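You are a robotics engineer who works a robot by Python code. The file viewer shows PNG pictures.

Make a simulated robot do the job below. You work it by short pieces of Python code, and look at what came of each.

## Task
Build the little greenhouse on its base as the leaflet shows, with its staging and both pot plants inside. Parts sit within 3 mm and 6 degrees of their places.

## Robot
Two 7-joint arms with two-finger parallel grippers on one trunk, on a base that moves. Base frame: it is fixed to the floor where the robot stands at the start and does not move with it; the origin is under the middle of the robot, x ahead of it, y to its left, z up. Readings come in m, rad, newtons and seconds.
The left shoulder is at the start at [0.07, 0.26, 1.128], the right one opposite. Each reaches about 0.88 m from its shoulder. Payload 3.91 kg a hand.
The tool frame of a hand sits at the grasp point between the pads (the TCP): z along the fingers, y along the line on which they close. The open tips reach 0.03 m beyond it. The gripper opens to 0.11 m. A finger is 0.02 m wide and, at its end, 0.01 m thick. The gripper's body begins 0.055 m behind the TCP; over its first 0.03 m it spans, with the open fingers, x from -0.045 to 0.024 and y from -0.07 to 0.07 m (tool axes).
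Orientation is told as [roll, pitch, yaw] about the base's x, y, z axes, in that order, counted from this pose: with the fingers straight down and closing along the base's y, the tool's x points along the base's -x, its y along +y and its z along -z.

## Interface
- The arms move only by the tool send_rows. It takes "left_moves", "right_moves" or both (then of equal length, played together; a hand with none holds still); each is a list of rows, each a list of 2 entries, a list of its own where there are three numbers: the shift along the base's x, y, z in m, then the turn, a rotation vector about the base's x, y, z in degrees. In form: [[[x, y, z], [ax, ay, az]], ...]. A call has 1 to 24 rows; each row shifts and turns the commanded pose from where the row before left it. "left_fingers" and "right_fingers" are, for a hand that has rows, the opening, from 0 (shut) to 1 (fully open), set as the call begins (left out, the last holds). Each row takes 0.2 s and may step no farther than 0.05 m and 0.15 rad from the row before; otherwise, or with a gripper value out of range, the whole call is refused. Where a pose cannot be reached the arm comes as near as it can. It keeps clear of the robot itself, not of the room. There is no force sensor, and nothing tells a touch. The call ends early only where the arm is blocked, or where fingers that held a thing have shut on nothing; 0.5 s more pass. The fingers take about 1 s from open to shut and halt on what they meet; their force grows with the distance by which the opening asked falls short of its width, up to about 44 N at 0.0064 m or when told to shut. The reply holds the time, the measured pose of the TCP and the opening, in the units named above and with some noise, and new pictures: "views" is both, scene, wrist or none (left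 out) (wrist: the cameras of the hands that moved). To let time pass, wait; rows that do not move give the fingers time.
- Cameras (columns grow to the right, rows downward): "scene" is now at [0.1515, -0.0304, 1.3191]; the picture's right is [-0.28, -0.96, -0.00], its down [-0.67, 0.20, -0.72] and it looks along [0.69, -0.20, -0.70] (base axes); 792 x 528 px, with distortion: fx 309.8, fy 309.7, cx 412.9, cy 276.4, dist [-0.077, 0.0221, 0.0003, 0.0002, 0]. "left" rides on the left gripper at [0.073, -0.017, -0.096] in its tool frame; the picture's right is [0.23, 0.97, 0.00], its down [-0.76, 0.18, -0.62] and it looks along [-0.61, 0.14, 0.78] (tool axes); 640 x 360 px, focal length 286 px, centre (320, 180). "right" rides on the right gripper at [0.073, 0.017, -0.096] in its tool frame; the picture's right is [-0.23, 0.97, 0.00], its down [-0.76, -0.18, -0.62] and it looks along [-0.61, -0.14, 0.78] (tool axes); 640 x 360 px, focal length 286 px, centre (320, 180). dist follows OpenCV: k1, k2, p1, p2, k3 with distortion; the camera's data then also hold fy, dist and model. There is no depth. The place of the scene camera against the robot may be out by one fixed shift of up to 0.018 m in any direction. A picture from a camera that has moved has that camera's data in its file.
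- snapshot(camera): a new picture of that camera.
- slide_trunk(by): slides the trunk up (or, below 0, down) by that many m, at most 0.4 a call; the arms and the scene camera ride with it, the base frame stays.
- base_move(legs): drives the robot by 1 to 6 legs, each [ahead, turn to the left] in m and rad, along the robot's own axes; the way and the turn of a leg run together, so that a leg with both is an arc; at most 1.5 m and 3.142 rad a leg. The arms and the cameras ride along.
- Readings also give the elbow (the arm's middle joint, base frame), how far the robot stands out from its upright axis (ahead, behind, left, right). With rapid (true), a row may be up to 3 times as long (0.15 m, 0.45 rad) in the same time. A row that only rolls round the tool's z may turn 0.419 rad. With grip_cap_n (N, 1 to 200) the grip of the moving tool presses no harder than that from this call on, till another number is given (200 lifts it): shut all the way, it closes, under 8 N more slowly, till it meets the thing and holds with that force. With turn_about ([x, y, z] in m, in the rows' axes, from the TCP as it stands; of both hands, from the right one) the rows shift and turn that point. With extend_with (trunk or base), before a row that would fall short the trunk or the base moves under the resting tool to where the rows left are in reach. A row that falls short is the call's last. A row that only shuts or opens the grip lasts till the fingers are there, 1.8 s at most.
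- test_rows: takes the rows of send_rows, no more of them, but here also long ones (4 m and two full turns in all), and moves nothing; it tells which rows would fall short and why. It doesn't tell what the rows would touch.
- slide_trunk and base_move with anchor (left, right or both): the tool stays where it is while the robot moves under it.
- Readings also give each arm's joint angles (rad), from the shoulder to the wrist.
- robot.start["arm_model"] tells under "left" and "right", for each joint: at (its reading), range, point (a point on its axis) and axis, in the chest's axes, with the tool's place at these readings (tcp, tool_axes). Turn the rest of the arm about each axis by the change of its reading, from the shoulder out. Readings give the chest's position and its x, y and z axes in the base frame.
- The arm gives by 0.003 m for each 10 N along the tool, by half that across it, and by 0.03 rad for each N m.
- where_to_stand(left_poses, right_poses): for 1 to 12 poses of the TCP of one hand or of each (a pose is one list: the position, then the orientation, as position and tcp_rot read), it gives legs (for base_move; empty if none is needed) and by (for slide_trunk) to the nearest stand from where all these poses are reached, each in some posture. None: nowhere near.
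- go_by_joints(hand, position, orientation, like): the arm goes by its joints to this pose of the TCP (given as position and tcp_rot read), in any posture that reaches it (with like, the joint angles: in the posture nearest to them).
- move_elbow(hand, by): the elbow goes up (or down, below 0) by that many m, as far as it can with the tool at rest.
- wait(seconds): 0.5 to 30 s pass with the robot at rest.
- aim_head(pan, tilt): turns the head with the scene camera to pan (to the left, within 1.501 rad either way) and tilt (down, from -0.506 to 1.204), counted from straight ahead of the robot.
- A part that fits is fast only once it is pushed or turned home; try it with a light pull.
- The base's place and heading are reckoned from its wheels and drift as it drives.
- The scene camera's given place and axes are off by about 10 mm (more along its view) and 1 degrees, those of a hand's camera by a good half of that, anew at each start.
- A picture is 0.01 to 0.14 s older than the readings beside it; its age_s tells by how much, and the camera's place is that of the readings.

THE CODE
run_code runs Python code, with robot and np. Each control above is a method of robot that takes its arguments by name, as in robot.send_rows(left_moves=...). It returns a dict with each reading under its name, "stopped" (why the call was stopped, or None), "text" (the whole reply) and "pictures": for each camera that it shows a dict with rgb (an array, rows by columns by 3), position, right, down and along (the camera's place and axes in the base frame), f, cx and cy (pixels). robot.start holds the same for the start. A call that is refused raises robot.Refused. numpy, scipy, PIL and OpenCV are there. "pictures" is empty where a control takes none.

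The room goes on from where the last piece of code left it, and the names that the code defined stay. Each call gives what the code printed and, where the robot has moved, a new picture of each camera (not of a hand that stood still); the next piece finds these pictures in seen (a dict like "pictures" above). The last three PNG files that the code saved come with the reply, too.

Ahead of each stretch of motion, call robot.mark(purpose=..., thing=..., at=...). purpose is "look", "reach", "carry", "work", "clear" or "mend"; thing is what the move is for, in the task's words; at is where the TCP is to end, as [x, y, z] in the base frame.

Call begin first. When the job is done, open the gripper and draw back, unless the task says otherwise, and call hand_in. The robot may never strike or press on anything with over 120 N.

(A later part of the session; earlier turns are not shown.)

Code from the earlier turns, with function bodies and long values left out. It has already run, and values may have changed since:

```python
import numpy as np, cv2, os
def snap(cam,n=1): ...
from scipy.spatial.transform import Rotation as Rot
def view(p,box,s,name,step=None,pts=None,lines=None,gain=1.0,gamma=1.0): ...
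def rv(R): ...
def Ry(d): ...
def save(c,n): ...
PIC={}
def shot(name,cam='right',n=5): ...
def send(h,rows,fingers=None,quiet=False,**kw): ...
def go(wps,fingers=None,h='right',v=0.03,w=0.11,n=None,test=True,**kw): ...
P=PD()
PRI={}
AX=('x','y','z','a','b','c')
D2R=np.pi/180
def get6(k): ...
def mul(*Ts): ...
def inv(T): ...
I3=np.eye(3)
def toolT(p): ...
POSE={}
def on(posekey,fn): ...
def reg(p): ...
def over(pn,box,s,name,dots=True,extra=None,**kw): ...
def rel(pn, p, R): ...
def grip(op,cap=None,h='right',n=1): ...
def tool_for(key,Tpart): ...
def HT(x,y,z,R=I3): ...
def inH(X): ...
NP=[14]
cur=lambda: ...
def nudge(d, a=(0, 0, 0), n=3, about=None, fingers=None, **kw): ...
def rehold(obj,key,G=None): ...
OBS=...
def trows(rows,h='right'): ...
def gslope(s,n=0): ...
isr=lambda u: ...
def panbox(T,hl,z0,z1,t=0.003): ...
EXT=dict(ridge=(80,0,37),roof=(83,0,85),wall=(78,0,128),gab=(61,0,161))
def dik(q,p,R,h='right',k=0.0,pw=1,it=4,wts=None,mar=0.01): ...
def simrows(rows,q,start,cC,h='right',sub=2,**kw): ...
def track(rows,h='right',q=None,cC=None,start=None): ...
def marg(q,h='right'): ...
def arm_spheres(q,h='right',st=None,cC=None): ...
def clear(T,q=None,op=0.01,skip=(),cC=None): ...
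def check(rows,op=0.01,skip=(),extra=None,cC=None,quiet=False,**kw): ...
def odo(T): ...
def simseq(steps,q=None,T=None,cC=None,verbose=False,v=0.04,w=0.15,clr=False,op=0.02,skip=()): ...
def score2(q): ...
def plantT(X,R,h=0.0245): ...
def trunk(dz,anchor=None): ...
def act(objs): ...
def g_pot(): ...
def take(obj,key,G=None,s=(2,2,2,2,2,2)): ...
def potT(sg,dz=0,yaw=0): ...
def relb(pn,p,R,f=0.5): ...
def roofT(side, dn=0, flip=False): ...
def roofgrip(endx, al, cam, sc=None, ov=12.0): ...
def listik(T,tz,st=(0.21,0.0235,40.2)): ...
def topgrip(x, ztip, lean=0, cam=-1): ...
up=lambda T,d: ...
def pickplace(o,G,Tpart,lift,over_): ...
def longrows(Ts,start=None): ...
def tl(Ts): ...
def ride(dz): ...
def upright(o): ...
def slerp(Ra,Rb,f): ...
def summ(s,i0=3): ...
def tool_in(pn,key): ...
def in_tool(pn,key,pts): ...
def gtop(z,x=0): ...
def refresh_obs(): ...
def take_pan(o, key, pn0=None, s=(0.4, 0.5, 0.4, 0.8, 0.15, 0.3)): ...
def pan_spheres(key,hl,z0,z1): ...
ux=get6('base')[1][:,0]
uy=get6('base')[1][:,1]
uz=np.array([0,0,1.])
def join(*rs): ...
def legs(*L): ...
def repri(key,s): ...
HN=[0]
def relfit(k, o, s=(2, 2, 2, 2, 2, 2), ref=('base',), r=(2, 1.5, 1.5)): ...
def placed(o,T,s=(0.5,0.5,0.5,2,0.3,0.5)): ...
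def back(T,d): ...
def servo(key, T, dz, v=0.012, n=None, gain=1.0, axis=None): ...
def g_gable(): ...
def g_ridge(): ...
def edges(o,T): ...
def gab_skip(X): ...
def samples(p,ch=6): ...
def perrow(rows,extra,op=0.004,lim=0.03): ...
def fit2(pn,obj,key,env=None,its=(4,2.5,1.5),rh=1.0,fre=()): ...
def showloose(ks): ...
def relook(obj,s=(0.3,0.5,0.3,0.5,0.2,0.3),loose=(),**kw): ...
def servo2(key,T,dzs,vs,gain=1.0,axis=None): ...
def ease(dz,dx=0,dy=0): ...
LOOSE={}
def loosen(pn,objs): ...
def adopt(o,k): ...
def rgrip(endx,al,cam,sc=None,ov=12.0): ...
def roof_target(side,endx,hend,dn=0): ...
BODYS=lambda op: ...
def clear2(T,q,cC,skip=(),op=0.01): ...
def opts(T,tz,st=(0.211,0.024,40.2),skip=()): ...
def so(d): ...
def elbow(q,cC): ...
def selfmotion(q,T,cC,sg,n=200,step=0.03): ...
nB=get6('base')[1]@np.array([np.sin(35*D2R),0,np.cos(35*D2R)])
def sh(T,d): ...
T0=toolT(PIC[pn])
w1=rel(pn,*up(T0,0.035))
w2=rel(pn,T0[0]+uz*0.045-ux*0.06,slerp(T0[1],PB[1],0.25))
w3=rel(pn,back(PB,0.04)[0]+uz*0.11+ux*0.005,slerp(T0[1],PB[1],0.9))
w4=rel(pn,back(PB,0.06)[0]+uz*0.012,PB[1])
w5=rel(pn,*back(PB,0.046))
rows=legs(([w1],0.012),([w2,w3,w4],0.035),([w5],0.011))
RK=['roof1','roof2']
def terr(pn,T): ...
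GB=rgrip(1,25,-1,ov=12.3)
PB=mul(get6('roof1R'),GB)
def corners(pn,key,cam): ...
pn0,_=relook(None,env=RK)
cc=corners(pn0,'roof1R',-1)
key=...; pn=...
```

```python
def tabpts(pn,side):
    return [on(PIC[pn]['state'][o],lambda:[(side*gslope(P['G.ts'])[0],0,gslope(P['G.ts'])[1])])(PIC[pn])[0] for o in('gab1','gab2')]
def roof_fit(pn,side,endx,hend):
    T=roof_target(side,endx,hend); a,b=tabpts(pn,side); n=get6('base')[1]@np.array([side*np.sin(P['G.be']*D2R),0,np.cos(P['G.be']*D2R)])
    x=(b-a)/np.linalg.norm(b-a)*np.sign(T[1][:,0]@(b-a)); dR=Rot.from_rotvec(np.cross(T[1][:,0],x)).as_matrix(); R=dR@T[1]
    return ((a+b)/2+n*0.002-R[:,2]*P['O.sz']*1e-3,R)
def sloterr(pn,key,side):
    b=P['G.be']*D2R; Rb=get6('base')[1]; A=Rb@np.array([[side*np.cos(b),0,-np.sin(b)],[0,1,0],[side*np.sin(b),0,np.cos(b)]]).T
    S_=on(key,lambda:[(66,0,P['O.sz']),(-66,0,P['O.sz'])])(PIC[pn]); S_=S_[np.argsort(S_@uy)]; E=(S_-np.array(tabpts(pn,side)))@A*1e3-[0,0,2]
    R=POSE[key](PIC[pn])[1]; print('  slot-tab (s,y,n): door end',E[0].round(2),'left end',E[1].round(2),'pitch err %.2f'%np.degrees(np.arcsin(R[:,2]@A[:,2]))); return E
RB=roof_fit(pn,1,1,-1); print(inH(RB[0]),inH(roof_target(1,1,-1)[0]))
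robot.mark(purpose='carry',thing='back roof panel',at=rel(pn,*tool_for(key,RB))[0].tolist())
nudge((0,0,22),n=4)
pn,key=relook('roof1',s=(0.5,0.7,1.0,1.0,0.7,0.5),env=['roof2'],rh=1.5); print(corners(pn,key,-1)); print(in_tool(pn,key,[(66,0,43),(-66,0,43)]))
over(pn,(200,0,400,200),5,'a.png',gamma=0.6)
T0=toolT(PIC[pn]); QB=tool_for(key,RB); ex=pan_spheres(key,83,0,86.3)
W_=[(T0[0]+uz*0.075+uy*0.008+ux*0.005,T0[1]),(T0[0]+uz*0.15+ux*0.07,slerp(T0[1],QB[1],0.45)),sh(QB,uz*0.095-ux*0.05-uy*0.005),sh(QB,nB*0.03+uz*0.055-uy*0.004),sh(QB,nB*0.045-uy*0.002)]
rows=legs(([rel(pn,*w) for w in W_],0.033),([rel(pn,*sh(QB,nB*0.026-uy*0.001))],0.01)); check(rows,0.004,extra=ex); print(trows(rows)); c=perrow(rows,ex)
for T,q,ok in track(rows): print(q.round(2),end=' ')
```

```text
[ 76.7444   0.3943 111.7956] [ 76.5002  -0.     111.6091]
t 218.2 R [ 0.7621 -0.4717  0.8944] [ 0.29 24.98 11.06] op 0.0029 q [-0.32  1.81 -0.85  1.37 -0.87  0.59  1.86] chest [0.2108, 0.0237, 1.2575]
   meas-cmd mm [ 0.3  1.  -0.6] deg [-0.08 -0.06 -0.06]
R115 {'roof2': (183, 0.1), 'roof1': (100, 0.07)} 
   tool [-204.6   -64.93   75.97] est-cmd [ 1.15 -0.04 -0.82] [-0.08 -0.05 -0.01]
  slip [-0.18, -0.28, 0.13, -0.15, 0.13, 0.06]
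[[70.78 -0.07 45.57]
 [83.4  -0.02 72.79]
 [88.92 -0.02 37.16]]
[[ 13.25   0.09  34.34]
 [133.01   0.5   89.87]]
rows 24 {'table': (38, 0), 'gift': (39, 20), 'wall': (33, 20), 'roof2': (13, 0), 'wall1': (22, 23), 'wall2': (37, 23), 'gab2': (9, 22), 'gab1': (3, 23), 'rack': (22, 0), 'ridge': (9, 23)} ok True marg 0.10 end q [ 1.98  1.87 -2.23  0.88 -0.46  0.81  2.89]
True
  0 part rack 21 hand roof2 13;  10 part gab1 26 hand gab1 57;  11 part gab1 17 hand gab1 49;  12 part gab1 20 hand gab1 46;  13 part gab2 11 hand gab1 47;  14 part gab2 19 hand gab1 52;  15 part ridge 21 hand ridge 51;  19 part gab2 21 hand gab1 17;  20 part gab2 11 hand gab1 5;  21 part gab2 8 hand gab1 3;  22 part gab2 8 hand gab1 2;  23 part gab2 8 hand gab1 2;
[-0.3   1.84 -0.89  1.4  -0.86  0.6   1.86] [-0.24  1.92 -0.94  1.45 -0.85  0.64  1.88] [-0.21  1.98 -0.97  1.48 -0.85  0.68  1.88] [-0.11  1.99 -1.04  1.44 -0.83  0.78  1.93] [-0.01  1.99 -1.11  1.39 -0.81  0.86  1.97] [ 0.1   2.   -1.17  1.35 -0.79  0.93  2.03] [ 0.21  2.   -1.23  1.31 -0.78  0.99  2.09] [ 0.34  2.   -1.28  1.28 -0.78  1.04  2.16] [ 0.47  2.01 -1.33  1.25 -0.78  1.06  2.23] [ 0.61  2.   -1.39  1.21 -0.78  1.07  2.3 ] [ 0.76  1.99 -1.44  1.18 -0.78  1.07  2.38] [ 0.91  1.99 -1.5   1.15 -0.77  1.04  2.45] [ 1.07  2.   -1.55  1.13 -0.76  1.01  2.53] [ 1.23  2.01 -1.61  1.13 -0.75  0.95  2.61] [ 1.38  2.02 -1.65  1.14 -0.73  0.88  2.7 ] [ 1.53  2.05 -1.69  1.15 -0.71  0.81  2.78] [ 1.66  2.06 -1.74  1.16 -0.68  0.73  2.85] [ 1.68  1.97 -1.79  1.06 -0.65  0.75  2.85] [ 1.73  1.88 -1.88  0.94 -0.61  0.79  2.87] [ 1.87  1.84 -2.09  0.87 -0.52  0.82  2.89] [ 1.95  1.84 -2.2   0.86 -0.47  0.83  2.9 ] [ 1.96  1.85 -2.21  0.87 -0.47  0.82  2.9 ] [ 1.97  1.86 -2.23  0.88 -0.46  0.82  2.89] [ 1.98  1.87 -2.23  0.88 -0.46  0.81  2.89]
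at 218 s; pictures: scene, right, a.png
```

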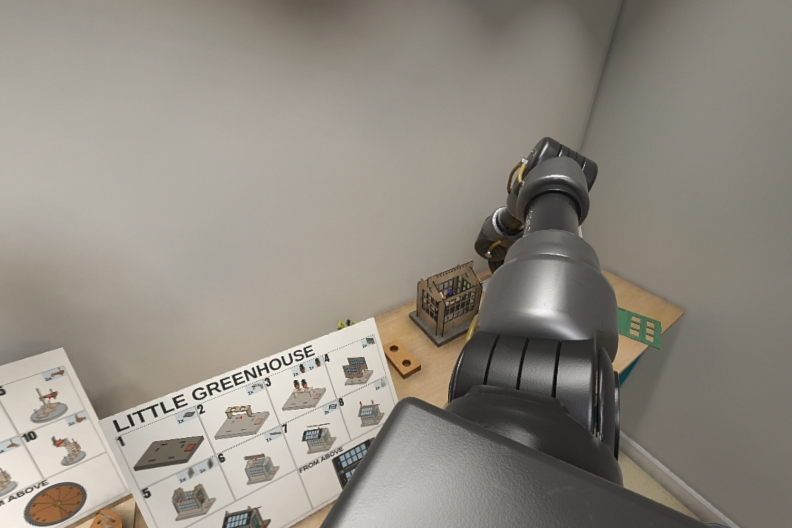

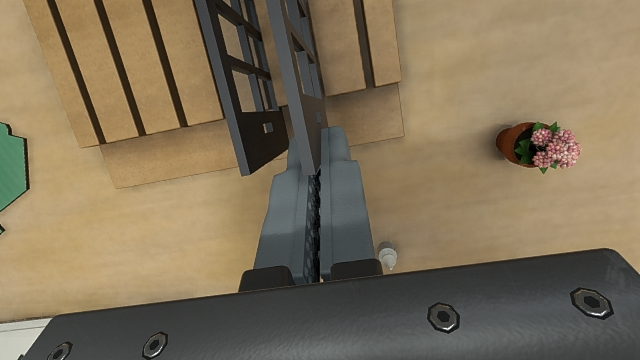

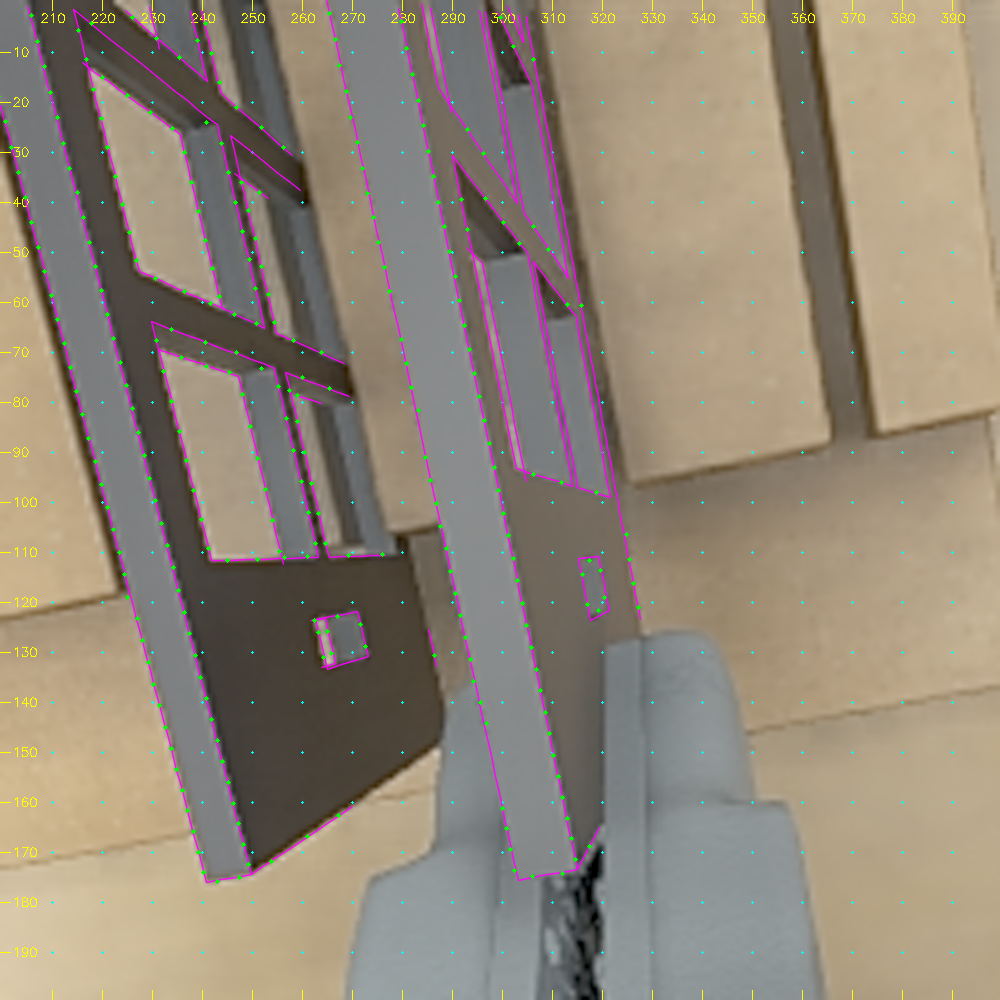

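```python
def hbox(c,hs,R=I3): t,RR=HT(*c,R); return (t,RR,np.array(hs)*1e-3)
for o,y in(('gab1',-65.8),('gab2',66.4)):
    OBS[o]=hbox((0,y,60),(61,2,60))
    for sd in(1,-1):
        for nm,(s_,n_,hs) in {'s':(47,-17.5,(28,2,17.5)),'a':(12,-4,(12,2,4)),'t':(49,4,(8,2,4))}.items():
            x,z=gslope(s_,n_); OBS['%s%s%+d'%(o,nm,sd)]=hbox((sd*x,y,z+0.3),hs,Ry(35*sd))
    OBS[o+'peg']=hbox((0,y,176),(2,2,4))
W_=[(T0[0]+uz*0.08+uy*0.008+ux*0.005,T0[1]),(T0[0]+uz*0.175+ux*0.065,slerp(T0[1],QB[1],0.45)),sh(QB,uz*0.115-ux*0.05-uy*0.005),sh(QB,nB*0.025+uz*0.065-uy*0.004),sh(QB,nB*0.042-uy*0.002)]
rows=legs(([rel(pn,*w) for w in W_],0.035),([rel(pn,*sh(QB,nB*0.026-uy*0.001))],0.01)); check(rows,0.004,extra=ex); assert trows(rows); c=perrow(rows,ex)
assert c[1:-4].min()>0.018
send('right',rows)
pn,key=relook('roof1',s=(0.3,1.0,0.3,1.0,0.2,1.0),its=(6,4,2.5,1.5),rh=1.5); sloterr(pn,key,1)
over(pn,(0,0,640,360),2.5,'a.png',gamma=0.6)
```

```text
rows 23 {'table': (39, 0), 'gift': (39, 20), 'wall': (35, 20), 'roof2': (14, 0), 'wall1': (22, 22), 'wall2': (37, 22), 'gab2': (28, 22), 'gab1': (29, 22), 'rack': (23, 0), 'ridge': (9, 22), 'gab1s+1': (16, 22), 'gab1a+1': (16, 22), 'gab1t+1': (9, 22), 'gab1s-1': (35, 22), 'gab1a-1': (21, 22), 'gab1t-1': (34, 22), 'gab1peg': (17, 22), 'gab2s+1': (28, 22), 'gab2a+1': (26, 22), 'gab2t+1': (21, 22), 'gab2s-1': (45, 22), 'gab2a-1': (26, 22), 'gab2peg': (17, 22)} ok True marg 0.12 end q [ 1.99  1.87 -2.23  0.88 -0.48  0.81  2.87]
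  0 part rack 22 hand roof2 13;  19 part wall 35 hand ridge 24;  20 part gab2peg 26 hand ridge 16;  21 part gab2peg 19 hand ridge 10;  22 part gab2peg 16 hand gab1t+1 8;
t 223.3 R [ 1.0035 -0.4547  0.9925] [ 57.58  13.87 -57.98] op 0.0029 q [ 2.12  1.87 -2.22  0.82 -0.67  0.78  2.71] chest [0.2126, 0.0234, 1.2575]
   meas-cmd mm [1.3 0.7 0.5] deg [0.07 0.01 0.23]
R116 {'base': (69, 0.71), 'stag': (17, 0.9), 'ridge': (139, 0.45), 'wall1': (108, 0.25), 'wall2': (5, 1.0), 'gab1': (50, 0.6), 'roof1': (98, 0.09)} 
   tool [ 35.32 -91.52 172.93] est-cmd [ 0.54  1.53 -0.31] [ 0.14 -0.06  0.22]
  slip [0.07, -0.25, 0.03, 0.0, 0.06, 0.15]
  slot-tab (s,y,n): door end [-0.67  0.66 26.24] left end [-1.45  0.69 25.81] pitch err -0.17
at 223 s; pictures: scene, right, a.png
```

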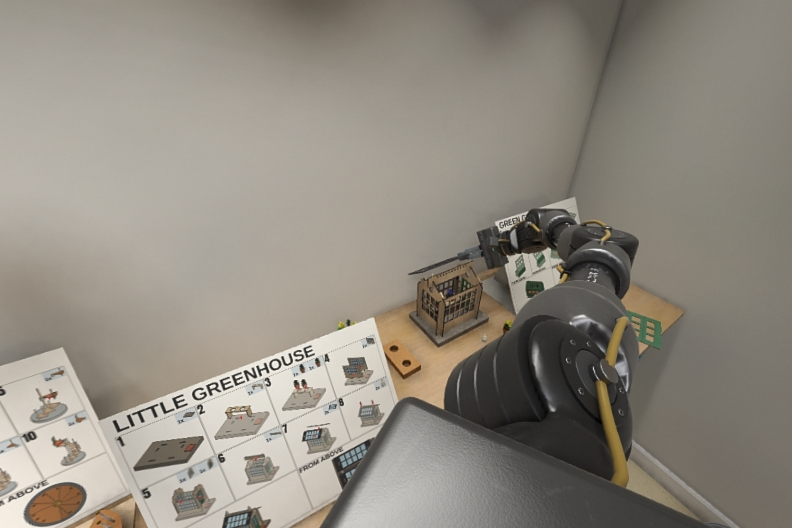

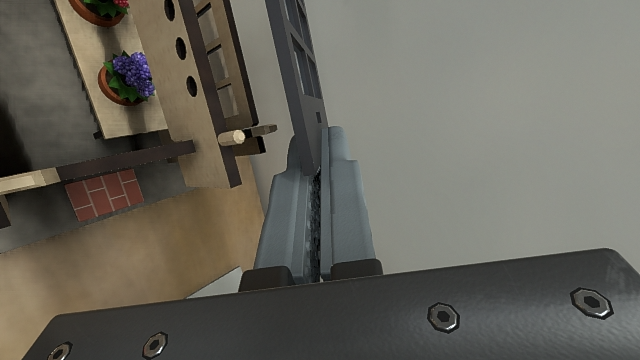

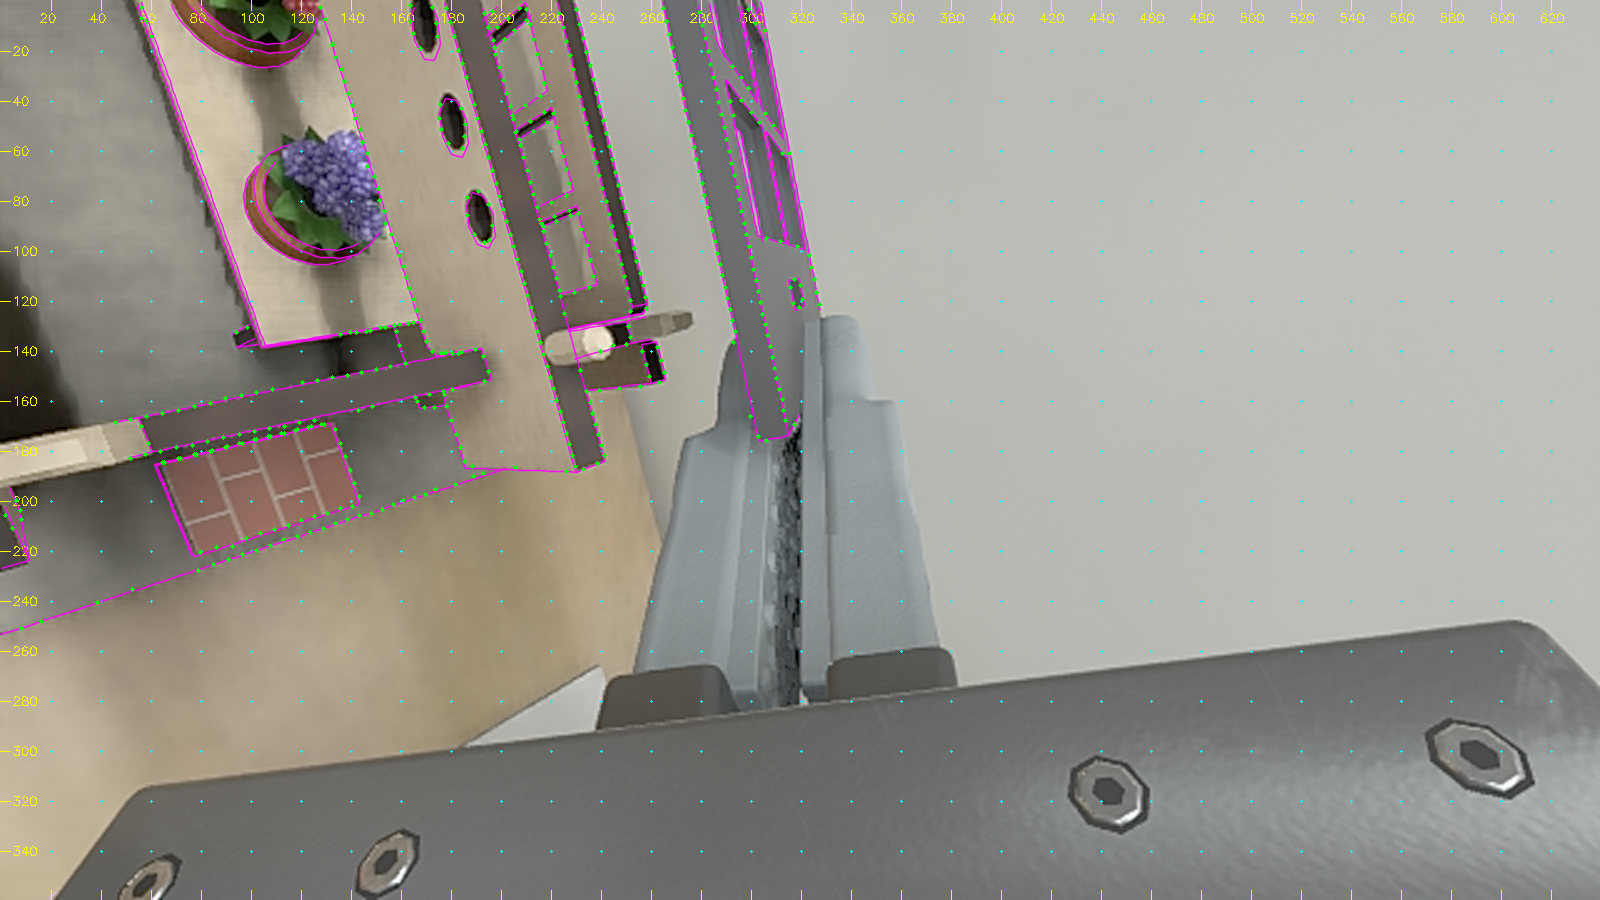

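```python
lk=loosen(pn,['gab1','ridge','wall1']); fit2(pn,'roof1',key,fre=lk,its=(2,1.5,1.2)); showloose(lk); sloterr(pn,key,1)
RB=roof_fit(pn,1,1,-1); print(inH(RB[0]),[inH(x).round(2) for x in tabpts(pn,1)])
servo(key,RB,10.5,v=0.005,gain=0.85,axis=nB)
pn,key=relook('roof1',s=(0.2,0.3,0.2,0.3,0.1,0.3),loose=['gab1','ridge','wall1'],its=(4,2.5,1.5,1.2)); E=sloterr(pn,key,1)
over(pn,(100,0,380,220),5,'a.png',gamma=0.6)
```

```text
R116 {'base': (67, 0.41), 'stag': (17, 0.82), 'ridge': (136, 0.21), 'wall1': (110, 0.16), 'wall2': (6, 0.6), 'gab1': (55, 0.42), 'roof1': (96, 0.09)} 
   tool [ 35.66 -91.23 172.53] est-cmd [ 0.81  1.88 -0.7 ] [-0.07  0.12  0.15]
   gab1LR116. [0.04, 0.15, -0.03, -0.07, 0.02, 0.17]
   ridgeLR116. [0.62, 0.08, 0.37, -0.08, 0.1, 0.1]
   wall1LR116. [0.07, 0.09, -0.16, -0.19, 0.01, -0.12]
  slot-tab (s,y,n): door end [-0.18  0.46 25.96] left end [-0.53  0.92 25.25] pitch err 0.05
[ 76.7908   0.6417 111.775 ] [array([ 40.54, -65.22, 134.78]), array([ 40.28,  66.32, 134.92])]
t 224.7 R [ 0.9948 -0.4547  0.978 ] [ 57.52  14.04 -58.5 ] op 0.0029 q [ 2.14  1.91 -2.24  0.85 -0.66  0.76  2.7 ] chest [0.2123, 0.0235, 1.2575]
   meas-cmd mm [ 0.6  1.7 -1.2] deg [-0.    0.07 -0.06]
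R117 {'base': (56, 0.43), 'stag': (55, 0.37), 'ridge': (21, 0.8), 'wall1': (66, 0.19), 'wall2': (47, 0.55), 'gab1': (106, 0.52), 'roof1': (99, 0.08)} 
   tool [ 25.61 -92.33 158.22] est-cmd [-0.25  1.09 -2.25] [ 0.09  0.18 -0.15]
  slip [-0.01, -0.06, 0.02, 0.01, -0.0, 0.06]
   gab1LR117. [0.11, 0.14, 0.05, 0.29, 0.03, 0.14]
   ridgeLR117. [-0.19, 0.4, -0.22, -1.74, 0.01, -0.04]
   wall1LR117. [-0.3, -0.19, 0.03, -0.11, -0.07, -0.04]
  slot-tab (s,y,n): door end [-0.11  0.12  8.63] left end [ 0.21 -0.3   9.2 ] pitch err 0.02
at 225 s; pictures: scene, right, a.png
```

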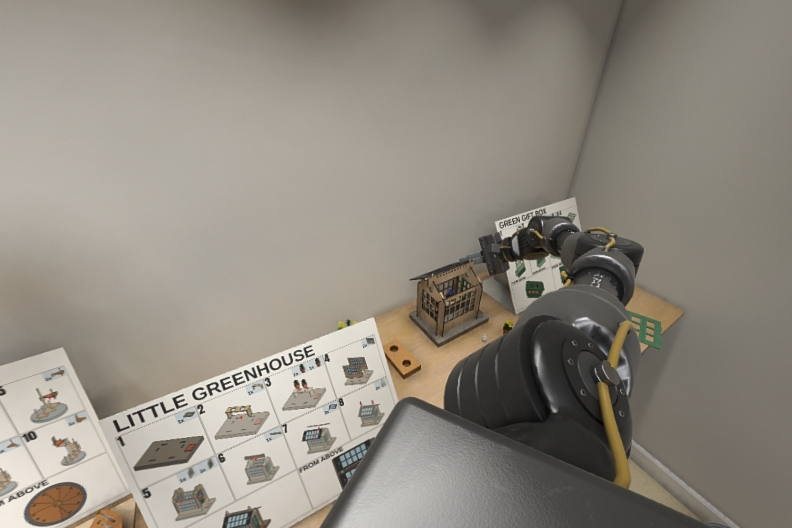

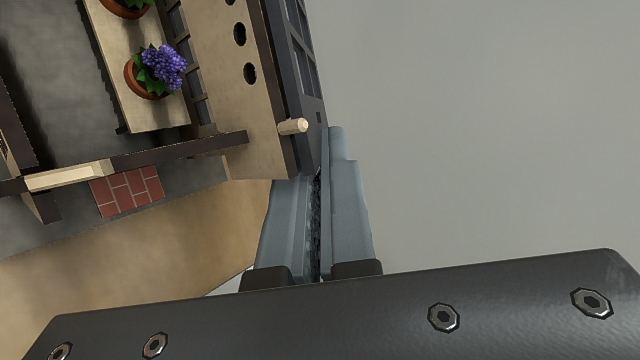

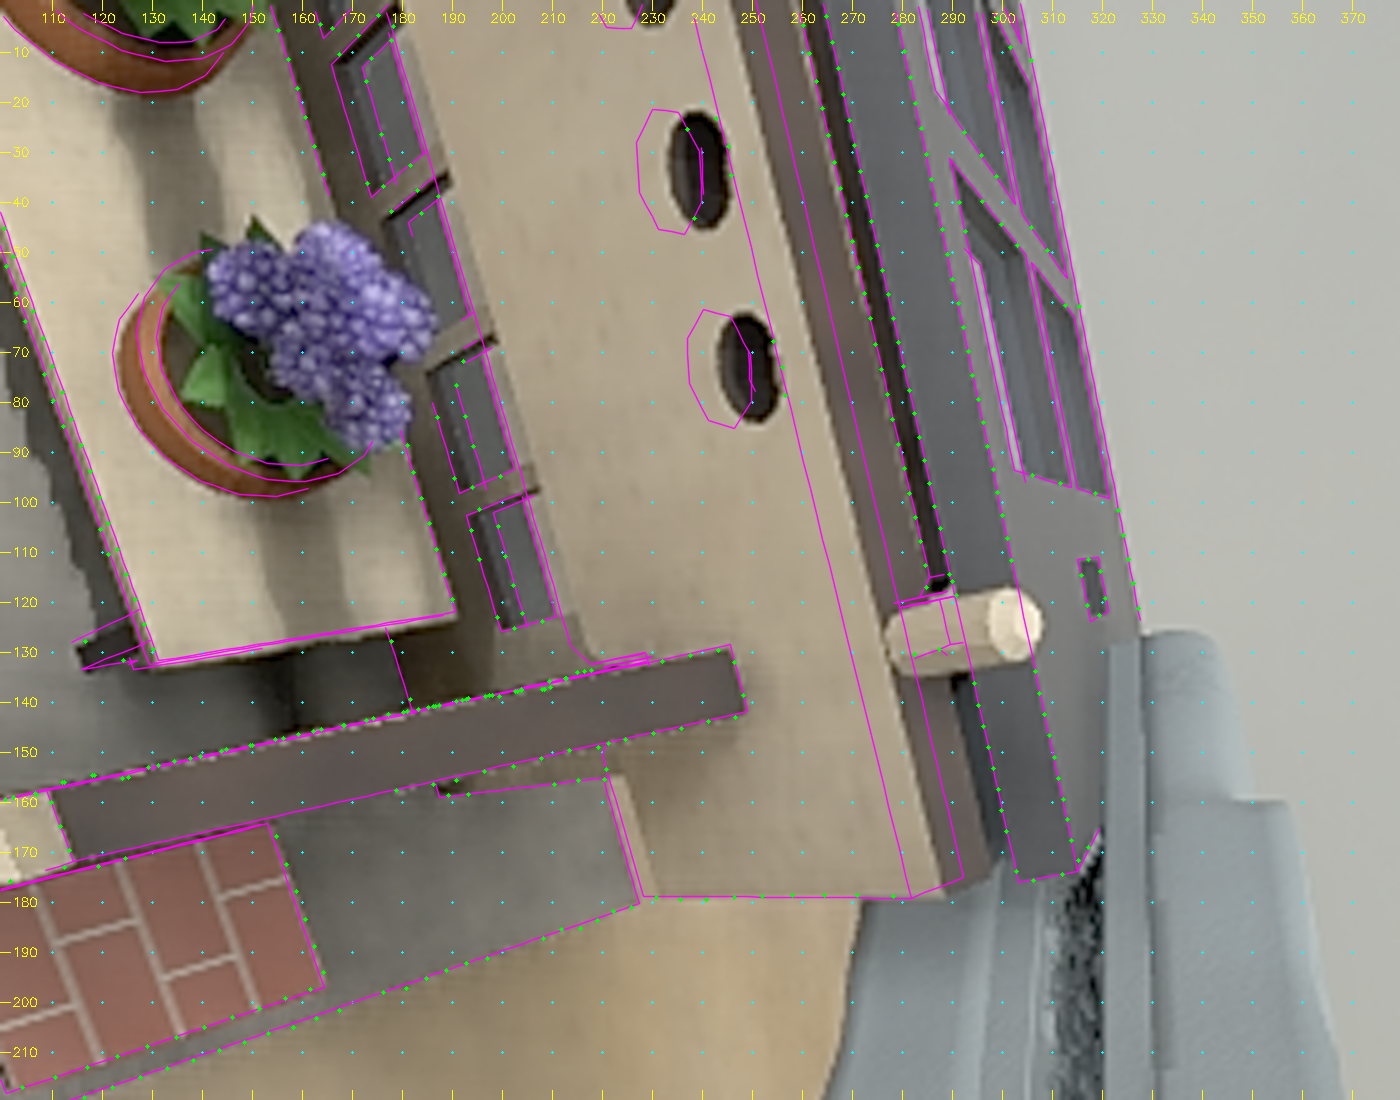

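```python
for o in('gab1','ridge','wall1'):
    for a in AX: P['%sL%s.%s'%(o,pn,a)]=P['%sLR116.%s'%(o,a)]
P['D.hr']=2.8
fit2(pn,'roof1',key,its=(5,4,3,2)); lk=['%sL%s.'%(o,pn) for o in('gab1','ridge','wall1')]
fit2(pn,'roof1',key,fre=lk,its=(2,1.5,1.2)); showloose(lk); E=sloterr(pn,key,1)
over(pn,(0,0,380,240),4,'a.png',gamma=0.6)
def relook(obj,s=(0.3,0.5,0.3,0.5,0.2,0.3),loose=(),its=(7,5,3,2),its2=(2,1.5,1.2),fre=(),**kw):
    key=None
    if obj: HN[0]+=1; key='%sH%d'%(obj,HN[0]+10); rehold(obj,key); repri(key,s)
    NP[0]+=1; pn='R%d'%NP[0]; reg(shot(pn)); ks=loosen(pn,loose)
    import io,contextlib
    with contextlib.redirect_stdout(io.StringIO()): fit2(pn,obj,None,its=its,**kw)
    fit2(pn,obj,key,fre=ks+list(fre),its=its2,**kw)
    if obj: print('  slip',[round(float(P[key+'.'+a]-PRI[key+'.'+a][0]),2) for a in AX])
    showloose(ks); return pn,key
```

```text
R117 {'base': (80, 0.36), 'stag': (72, 0.9), 'ridge': (103, 0.25), 'wall1': (48, 0.48), 'wall2': (50, 0.49), 'gab1': (109, 0.71), 'roof1': (99, 0.1)} 
   tool [ 25.66 -91.25 157.99] est-cmd [-0.41  2.16 -2.48] [-0.2   0.11 -0.09]
R117 {'base': (77, 0.35), 'stag': (72, 0.46), 'ridge': (105, 0.29), 'wall1': (48, 0.27), 'wall2': (52, 0.5), 'gab1': (100, 0.56), 'roof1': (99, 0.09)} 
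   tool [ 25.58 -91.23 158.2 ] est-cmd [-0.5   2.16 -2.27] [-0.18  0.14 -0.25]
   gab1LR117. [0.12, 0.49, 0.01, 0.01, 0.01, 0.06]
   ridgeLR117. [0.58, -0.07, 0.43, -0.06, 0.18, 0.03]
   wall1LR117. [0.09, 0.05, -0.02, 0.17, 0.03, -0.09]
  slot-tab (s,y,n): door end [-0.02  0.16  8.54] left end [0.85 0.7  8.7 ] pitch err 0.04
at 225 s; pictures: a.png
```

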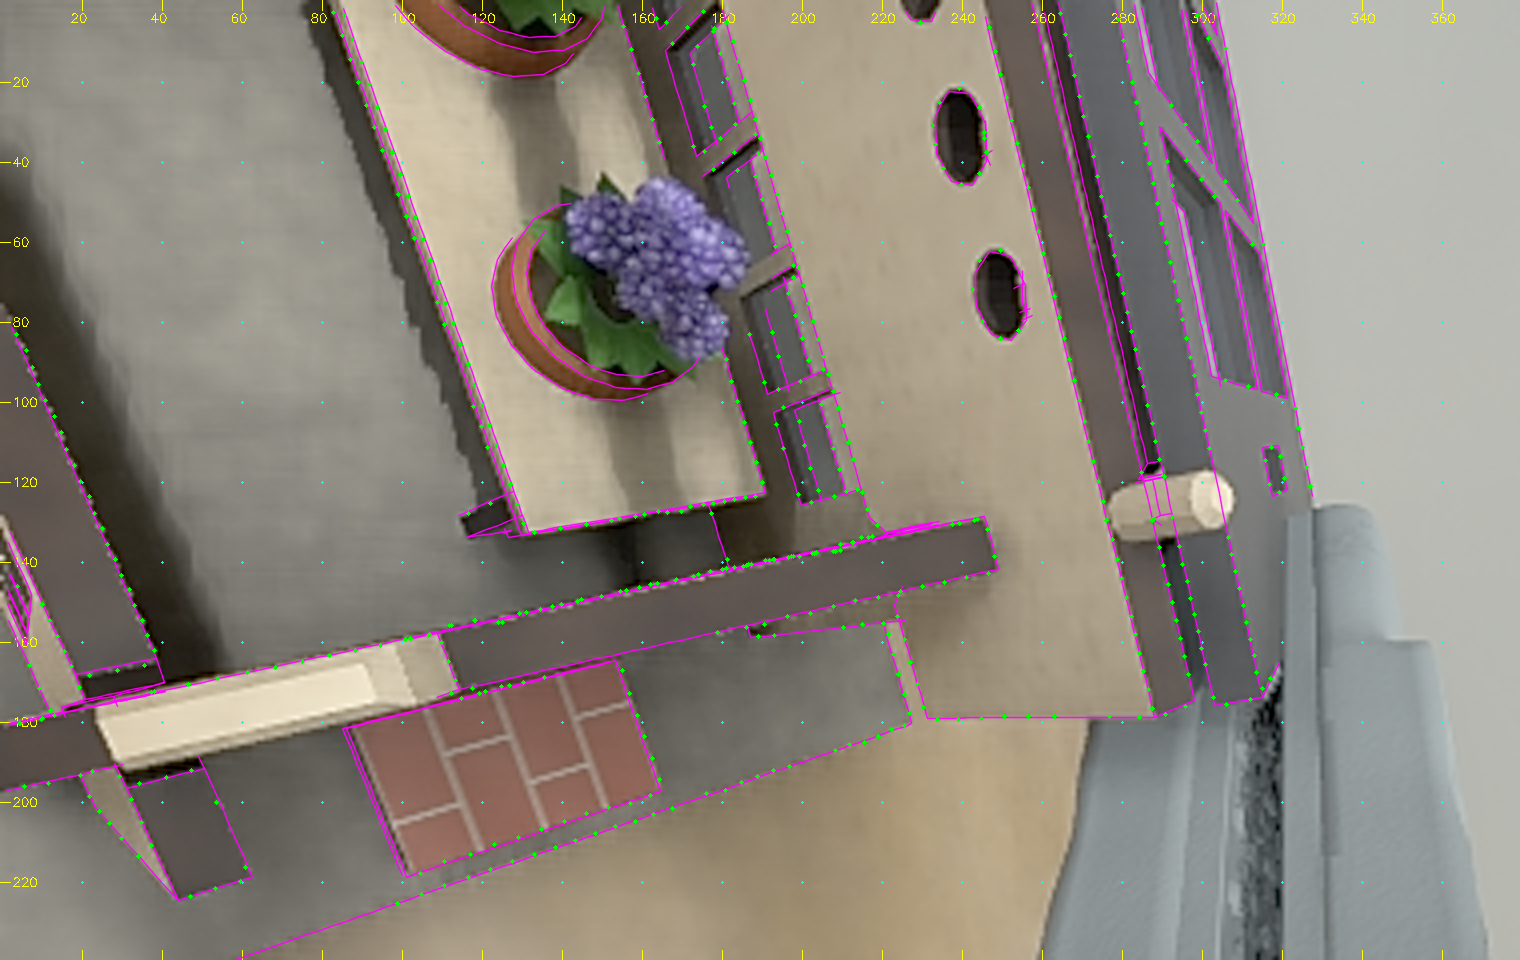

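```python
RB=sh(roof_fit(pn,1,1,-1),uy*0.0002)
servo(key,RB,3.5,n=3,gain=0.7,axis=nB)
pn,key=relook('roof1',s=(0.2,1.0,0.2,0.7,0.2,1.0),loose=['gab1','ridge','wall1'],rh=1.5); E=sloterr(pn,key,1)
over(pn,(100,0,380,220),5,'a.png',gamma=0.6)
```

```text
t 225.7 R [ 0.9914 -0.4566  0.9745] [ 57.75  14.09 -58.27] op 0.0029 q [ 2.15  1.91 -2.26  0.84 -0.65  0.78  2.7 ] chest [0.2123, 0.0235, 1.2575]
   meas-cmd mm [ 0.3  0.8 -0.6] deg [ 0.08  0.01 -0.12]
R118 {'base': (91, 0.3), 'stag': (52, 0.51), 'ridge': (81, 0.31), 'wall1': (72, 0.16), 'wall2': (94, 0.32), 'gab1': (53, 0.31), 'roof1': (61, 0.09)} 
   tool [ 23.29 -91.91 154.56] est-cmd [ 0.07  1.87 -1.7 ] [-0.09  0.09 -0.26]
  slip [-0.05, -0.0, -0.02, -0.02, 0.03, -0.02]
   gab1LR118. [0.08, 0.09, -0.01, -0.06, 0.01, -0.16]
   ridgeLR118. [0.5, 0.01, 0.47, -0.01, 0.18, 0.03]
   wall1LR118. [-0.06, -0.1, -0.06, -0.11, -0.01, -0.19]
  slot-tab (s,y,n): door end [0.15 0.03 4.34] left end [0.22 0.18 4.55] pitch err -0.03
at 226 s; pictures: scene, right, a.png
```

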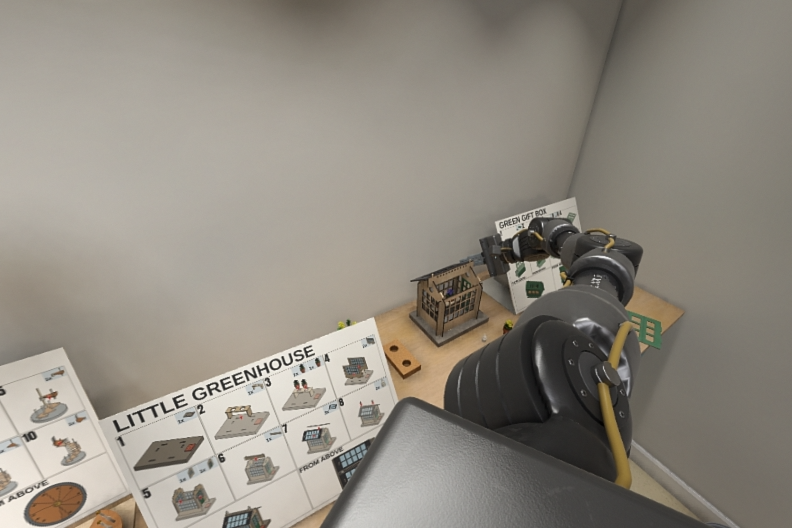

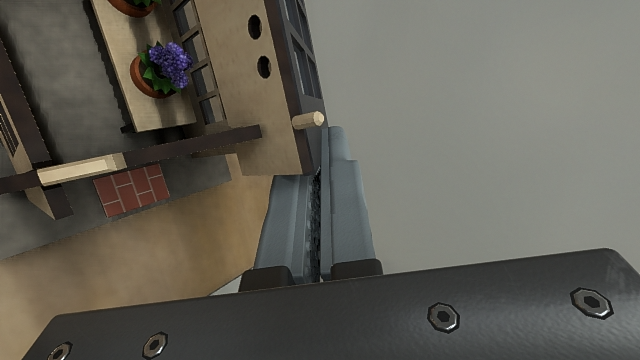

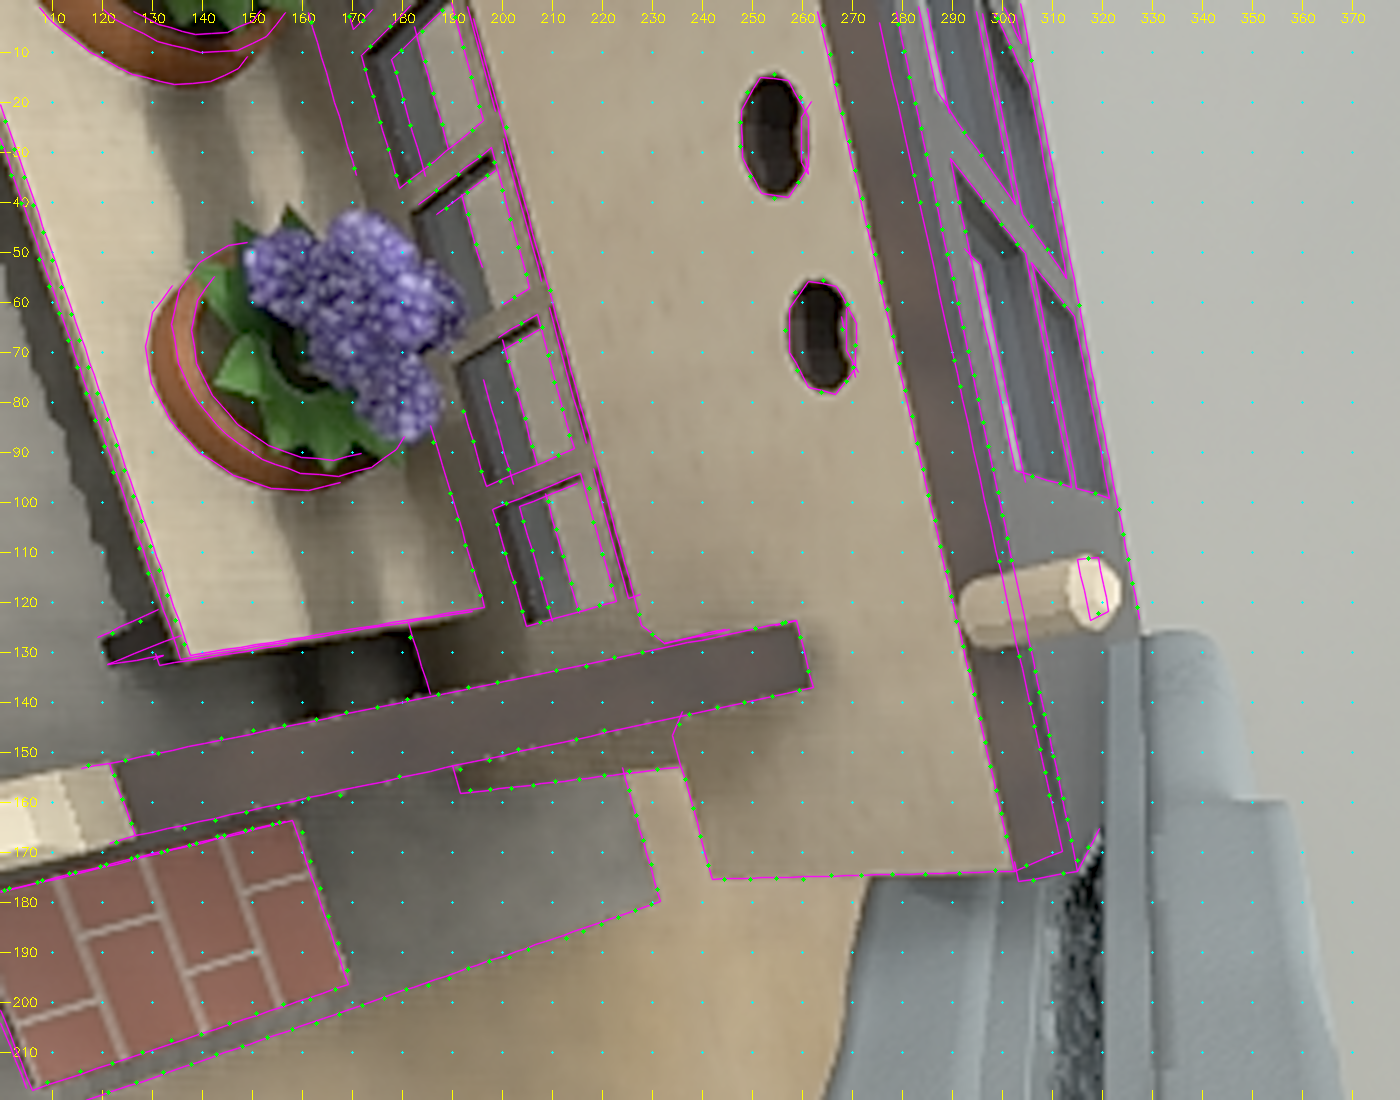

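```python
nH=np.array([np.sin(35*D2R),0,np.cos(35*D2R)])
nudge(-nH*5.6,n=3)
pn,key=relook('roof1',s=(0.2,1.0,0.2,0.7,0.2,1.0),loose=['gab1','ridge','wall1'],rh=1.5); E=sloterr(pn,key,1)
over(pn,(100,0,380,220),5,'a.png',gamma=0.6)
def scene(box=(395,225,510,350),s=9,name='b.png',gamma=0.8):
    p=snap('scene',9); save(view(p,box,s,None,gamma=gamma),name)
scene()
```

```text
t 226.5 R [ 0.9885 -0.4566  0.9713] [ 57.75  14.21 -58.27] op 0.0029 q [ 2.2   1.92 -2.26  0.82 -0.73  0.76  2.63] chest [0.2122, 0.0239, 1.2572]
   meas-cmd mm [0.7 1.7 0.9] deg [ 0.19  0.   -0.07]
R119 {'base': (88, 0.21), 'stag': (61, 0.44), 'ridge': (104, 0.32), 'wall1': (99, 0.13), 'wall2': (127, 0.17), 'gab1': (57, 0.25), 'roof1': (15, 0.18)} 
   tool [ 20.56 -91.42 151.2 ] est-cmd [ 0.46  2.44 -0.47] [-0.01  0.16 -0.26]
  slip [0.04, -0.16, -0.03, -0.32, 0.04, 0.12]
   gab1LR119. [0.11, 0.12, 0.01, -0.12, 0.02, -0.16]
   ridgeLR119. [0.64, 0.14, 0.59, 0.03, 0.14, 0.09]
   wall1LR119. [-0.04, -0.11, -0.07, -0.17, 0.01, -0.17]
  slot-tab (s,y,n): door end [-0.13  0.29  0.22] left end [-0.24  0.62  0.37] pitch err 0.33
at 227 s; pictures: scene, right, a.png, b.png
```

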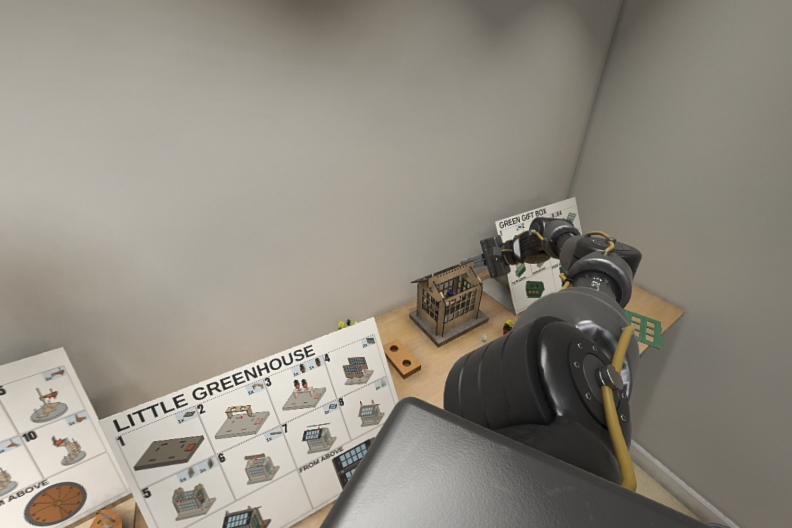

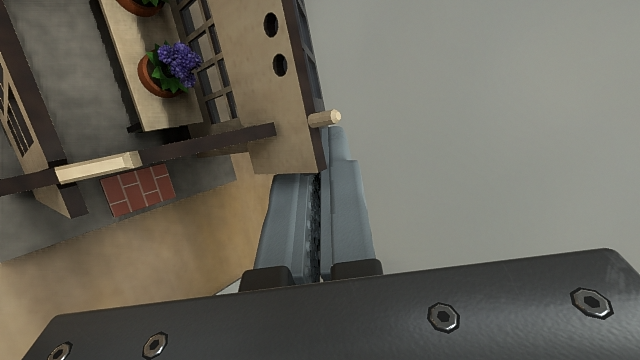

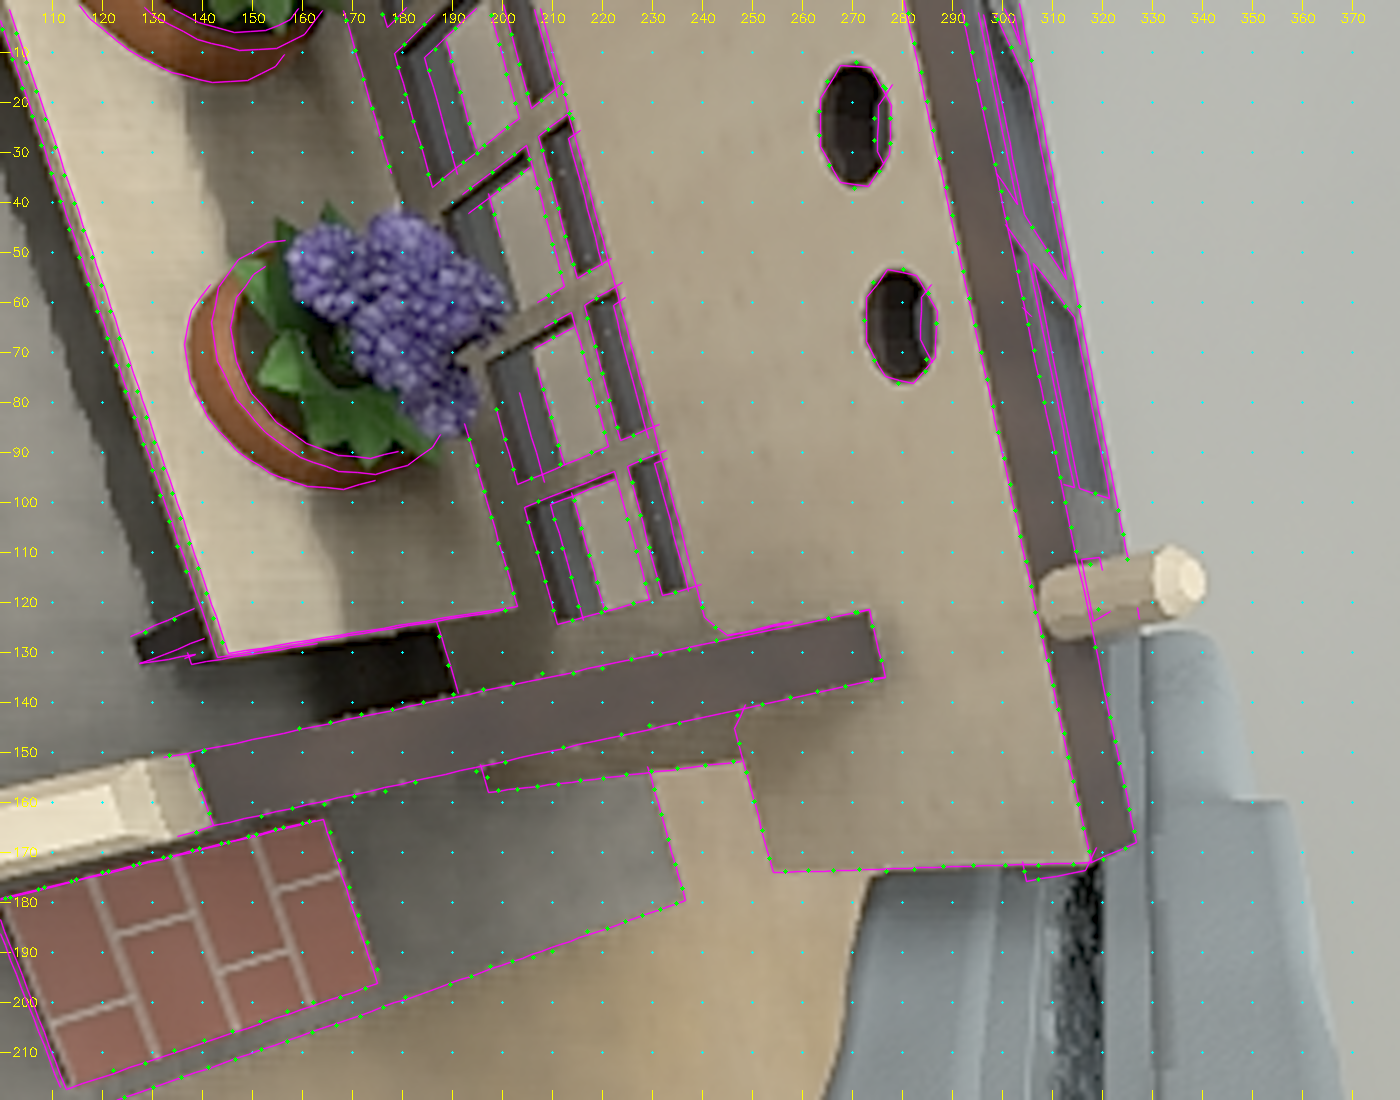

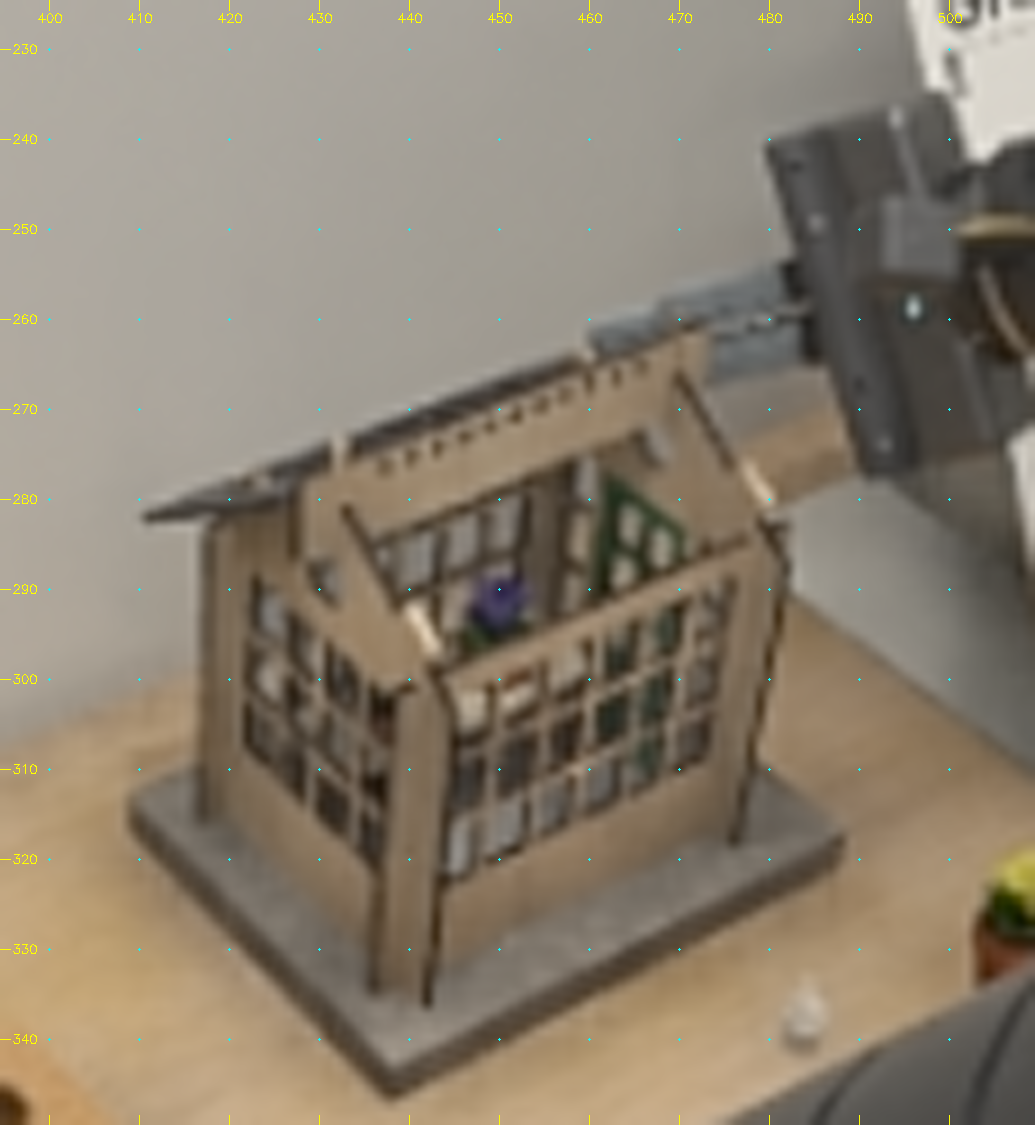

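```python
T0=toolT(PIC[pn]); w1=rel(pn,*sh(back(T0,0.036),-uy*0.012+nB*0.001))
robot.mark(purpose='clear',thing='back roof panel',at=w1[0].tolist())
grip(0.014)
go([w1],v=0.009)
placed('roof1',RB,s=(0.5,0.7,0.5,0.7,0.3,0.5))
pn,_=relook(None,loose=['gab1','ridge','wall1'],fre=['roof1P.']); E=sloterr(pn,'roof1P',1)
over(pn,(100,0,380,220),5,'a.png',gamma=0.6); scene()
for o in('gab1','ridge','wall1'): adopt(o,LOOSE[o])
OBS['roof1']=panbox(POSE['roof1P'](None),*EXT['roof'])
```

```text
t 227.3 R [ 0.9883 -0.4584  0.9707] [ 57.7   14.27 -58.27] op 0.014 q [ 2.2   1.92 -2.26  0.82 -0.73  0.76  2.63] chest [0.2123, 0.0236, 1.2571]
   meas-cmd mm [0.4 0.4 0.2] deg [ 0.22  0.08 -0.08]
t 228.8 R [ 0.9686 -0.4887  0.9887] [ 57.7   14.27 -58.27] op 0.014 q [ 2.05  1.92 -2.13  0.76 -0.78  0.85  2.59] chest [0.2122, 0.0235, 1.2571]
   meas-cmd mm [ 1.1  1.2 -0.5] deg [ 0.16  0.08 -0.08]
R120 {'base': (62, 0.49), 'stag': (22, 0.6), 'ridge': (45, 0.19), 'roof1': (18, 0.21), 'wall1': (49, 0.15), 'wall2': (158, 0.13), 'gab1': (99, 0.13)} 
   tool [  -5.82 -118.82  170.83] est-cmd [ 0.3   2.17 -0.38] [-0.05  0.18 -0.33]
   gab1LR120. [-0.24, 0.31, 0.06, -0.02, 0.0, -0.23]
   ridgeLR120. [0.92, -0.24, 0.17, 0.6, 0.05, -0.01]
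   wall1LR120. [-0.07, 0.01, -0.01, -0.06, 0.02, -0.14]
  slot-tab (s,y,n): door end [0.23 0.18 0.16] left end [0.24 0.42 0.34] pitch err 0.14
at 229 s; pictures: scene, right, a.png, b.png
```

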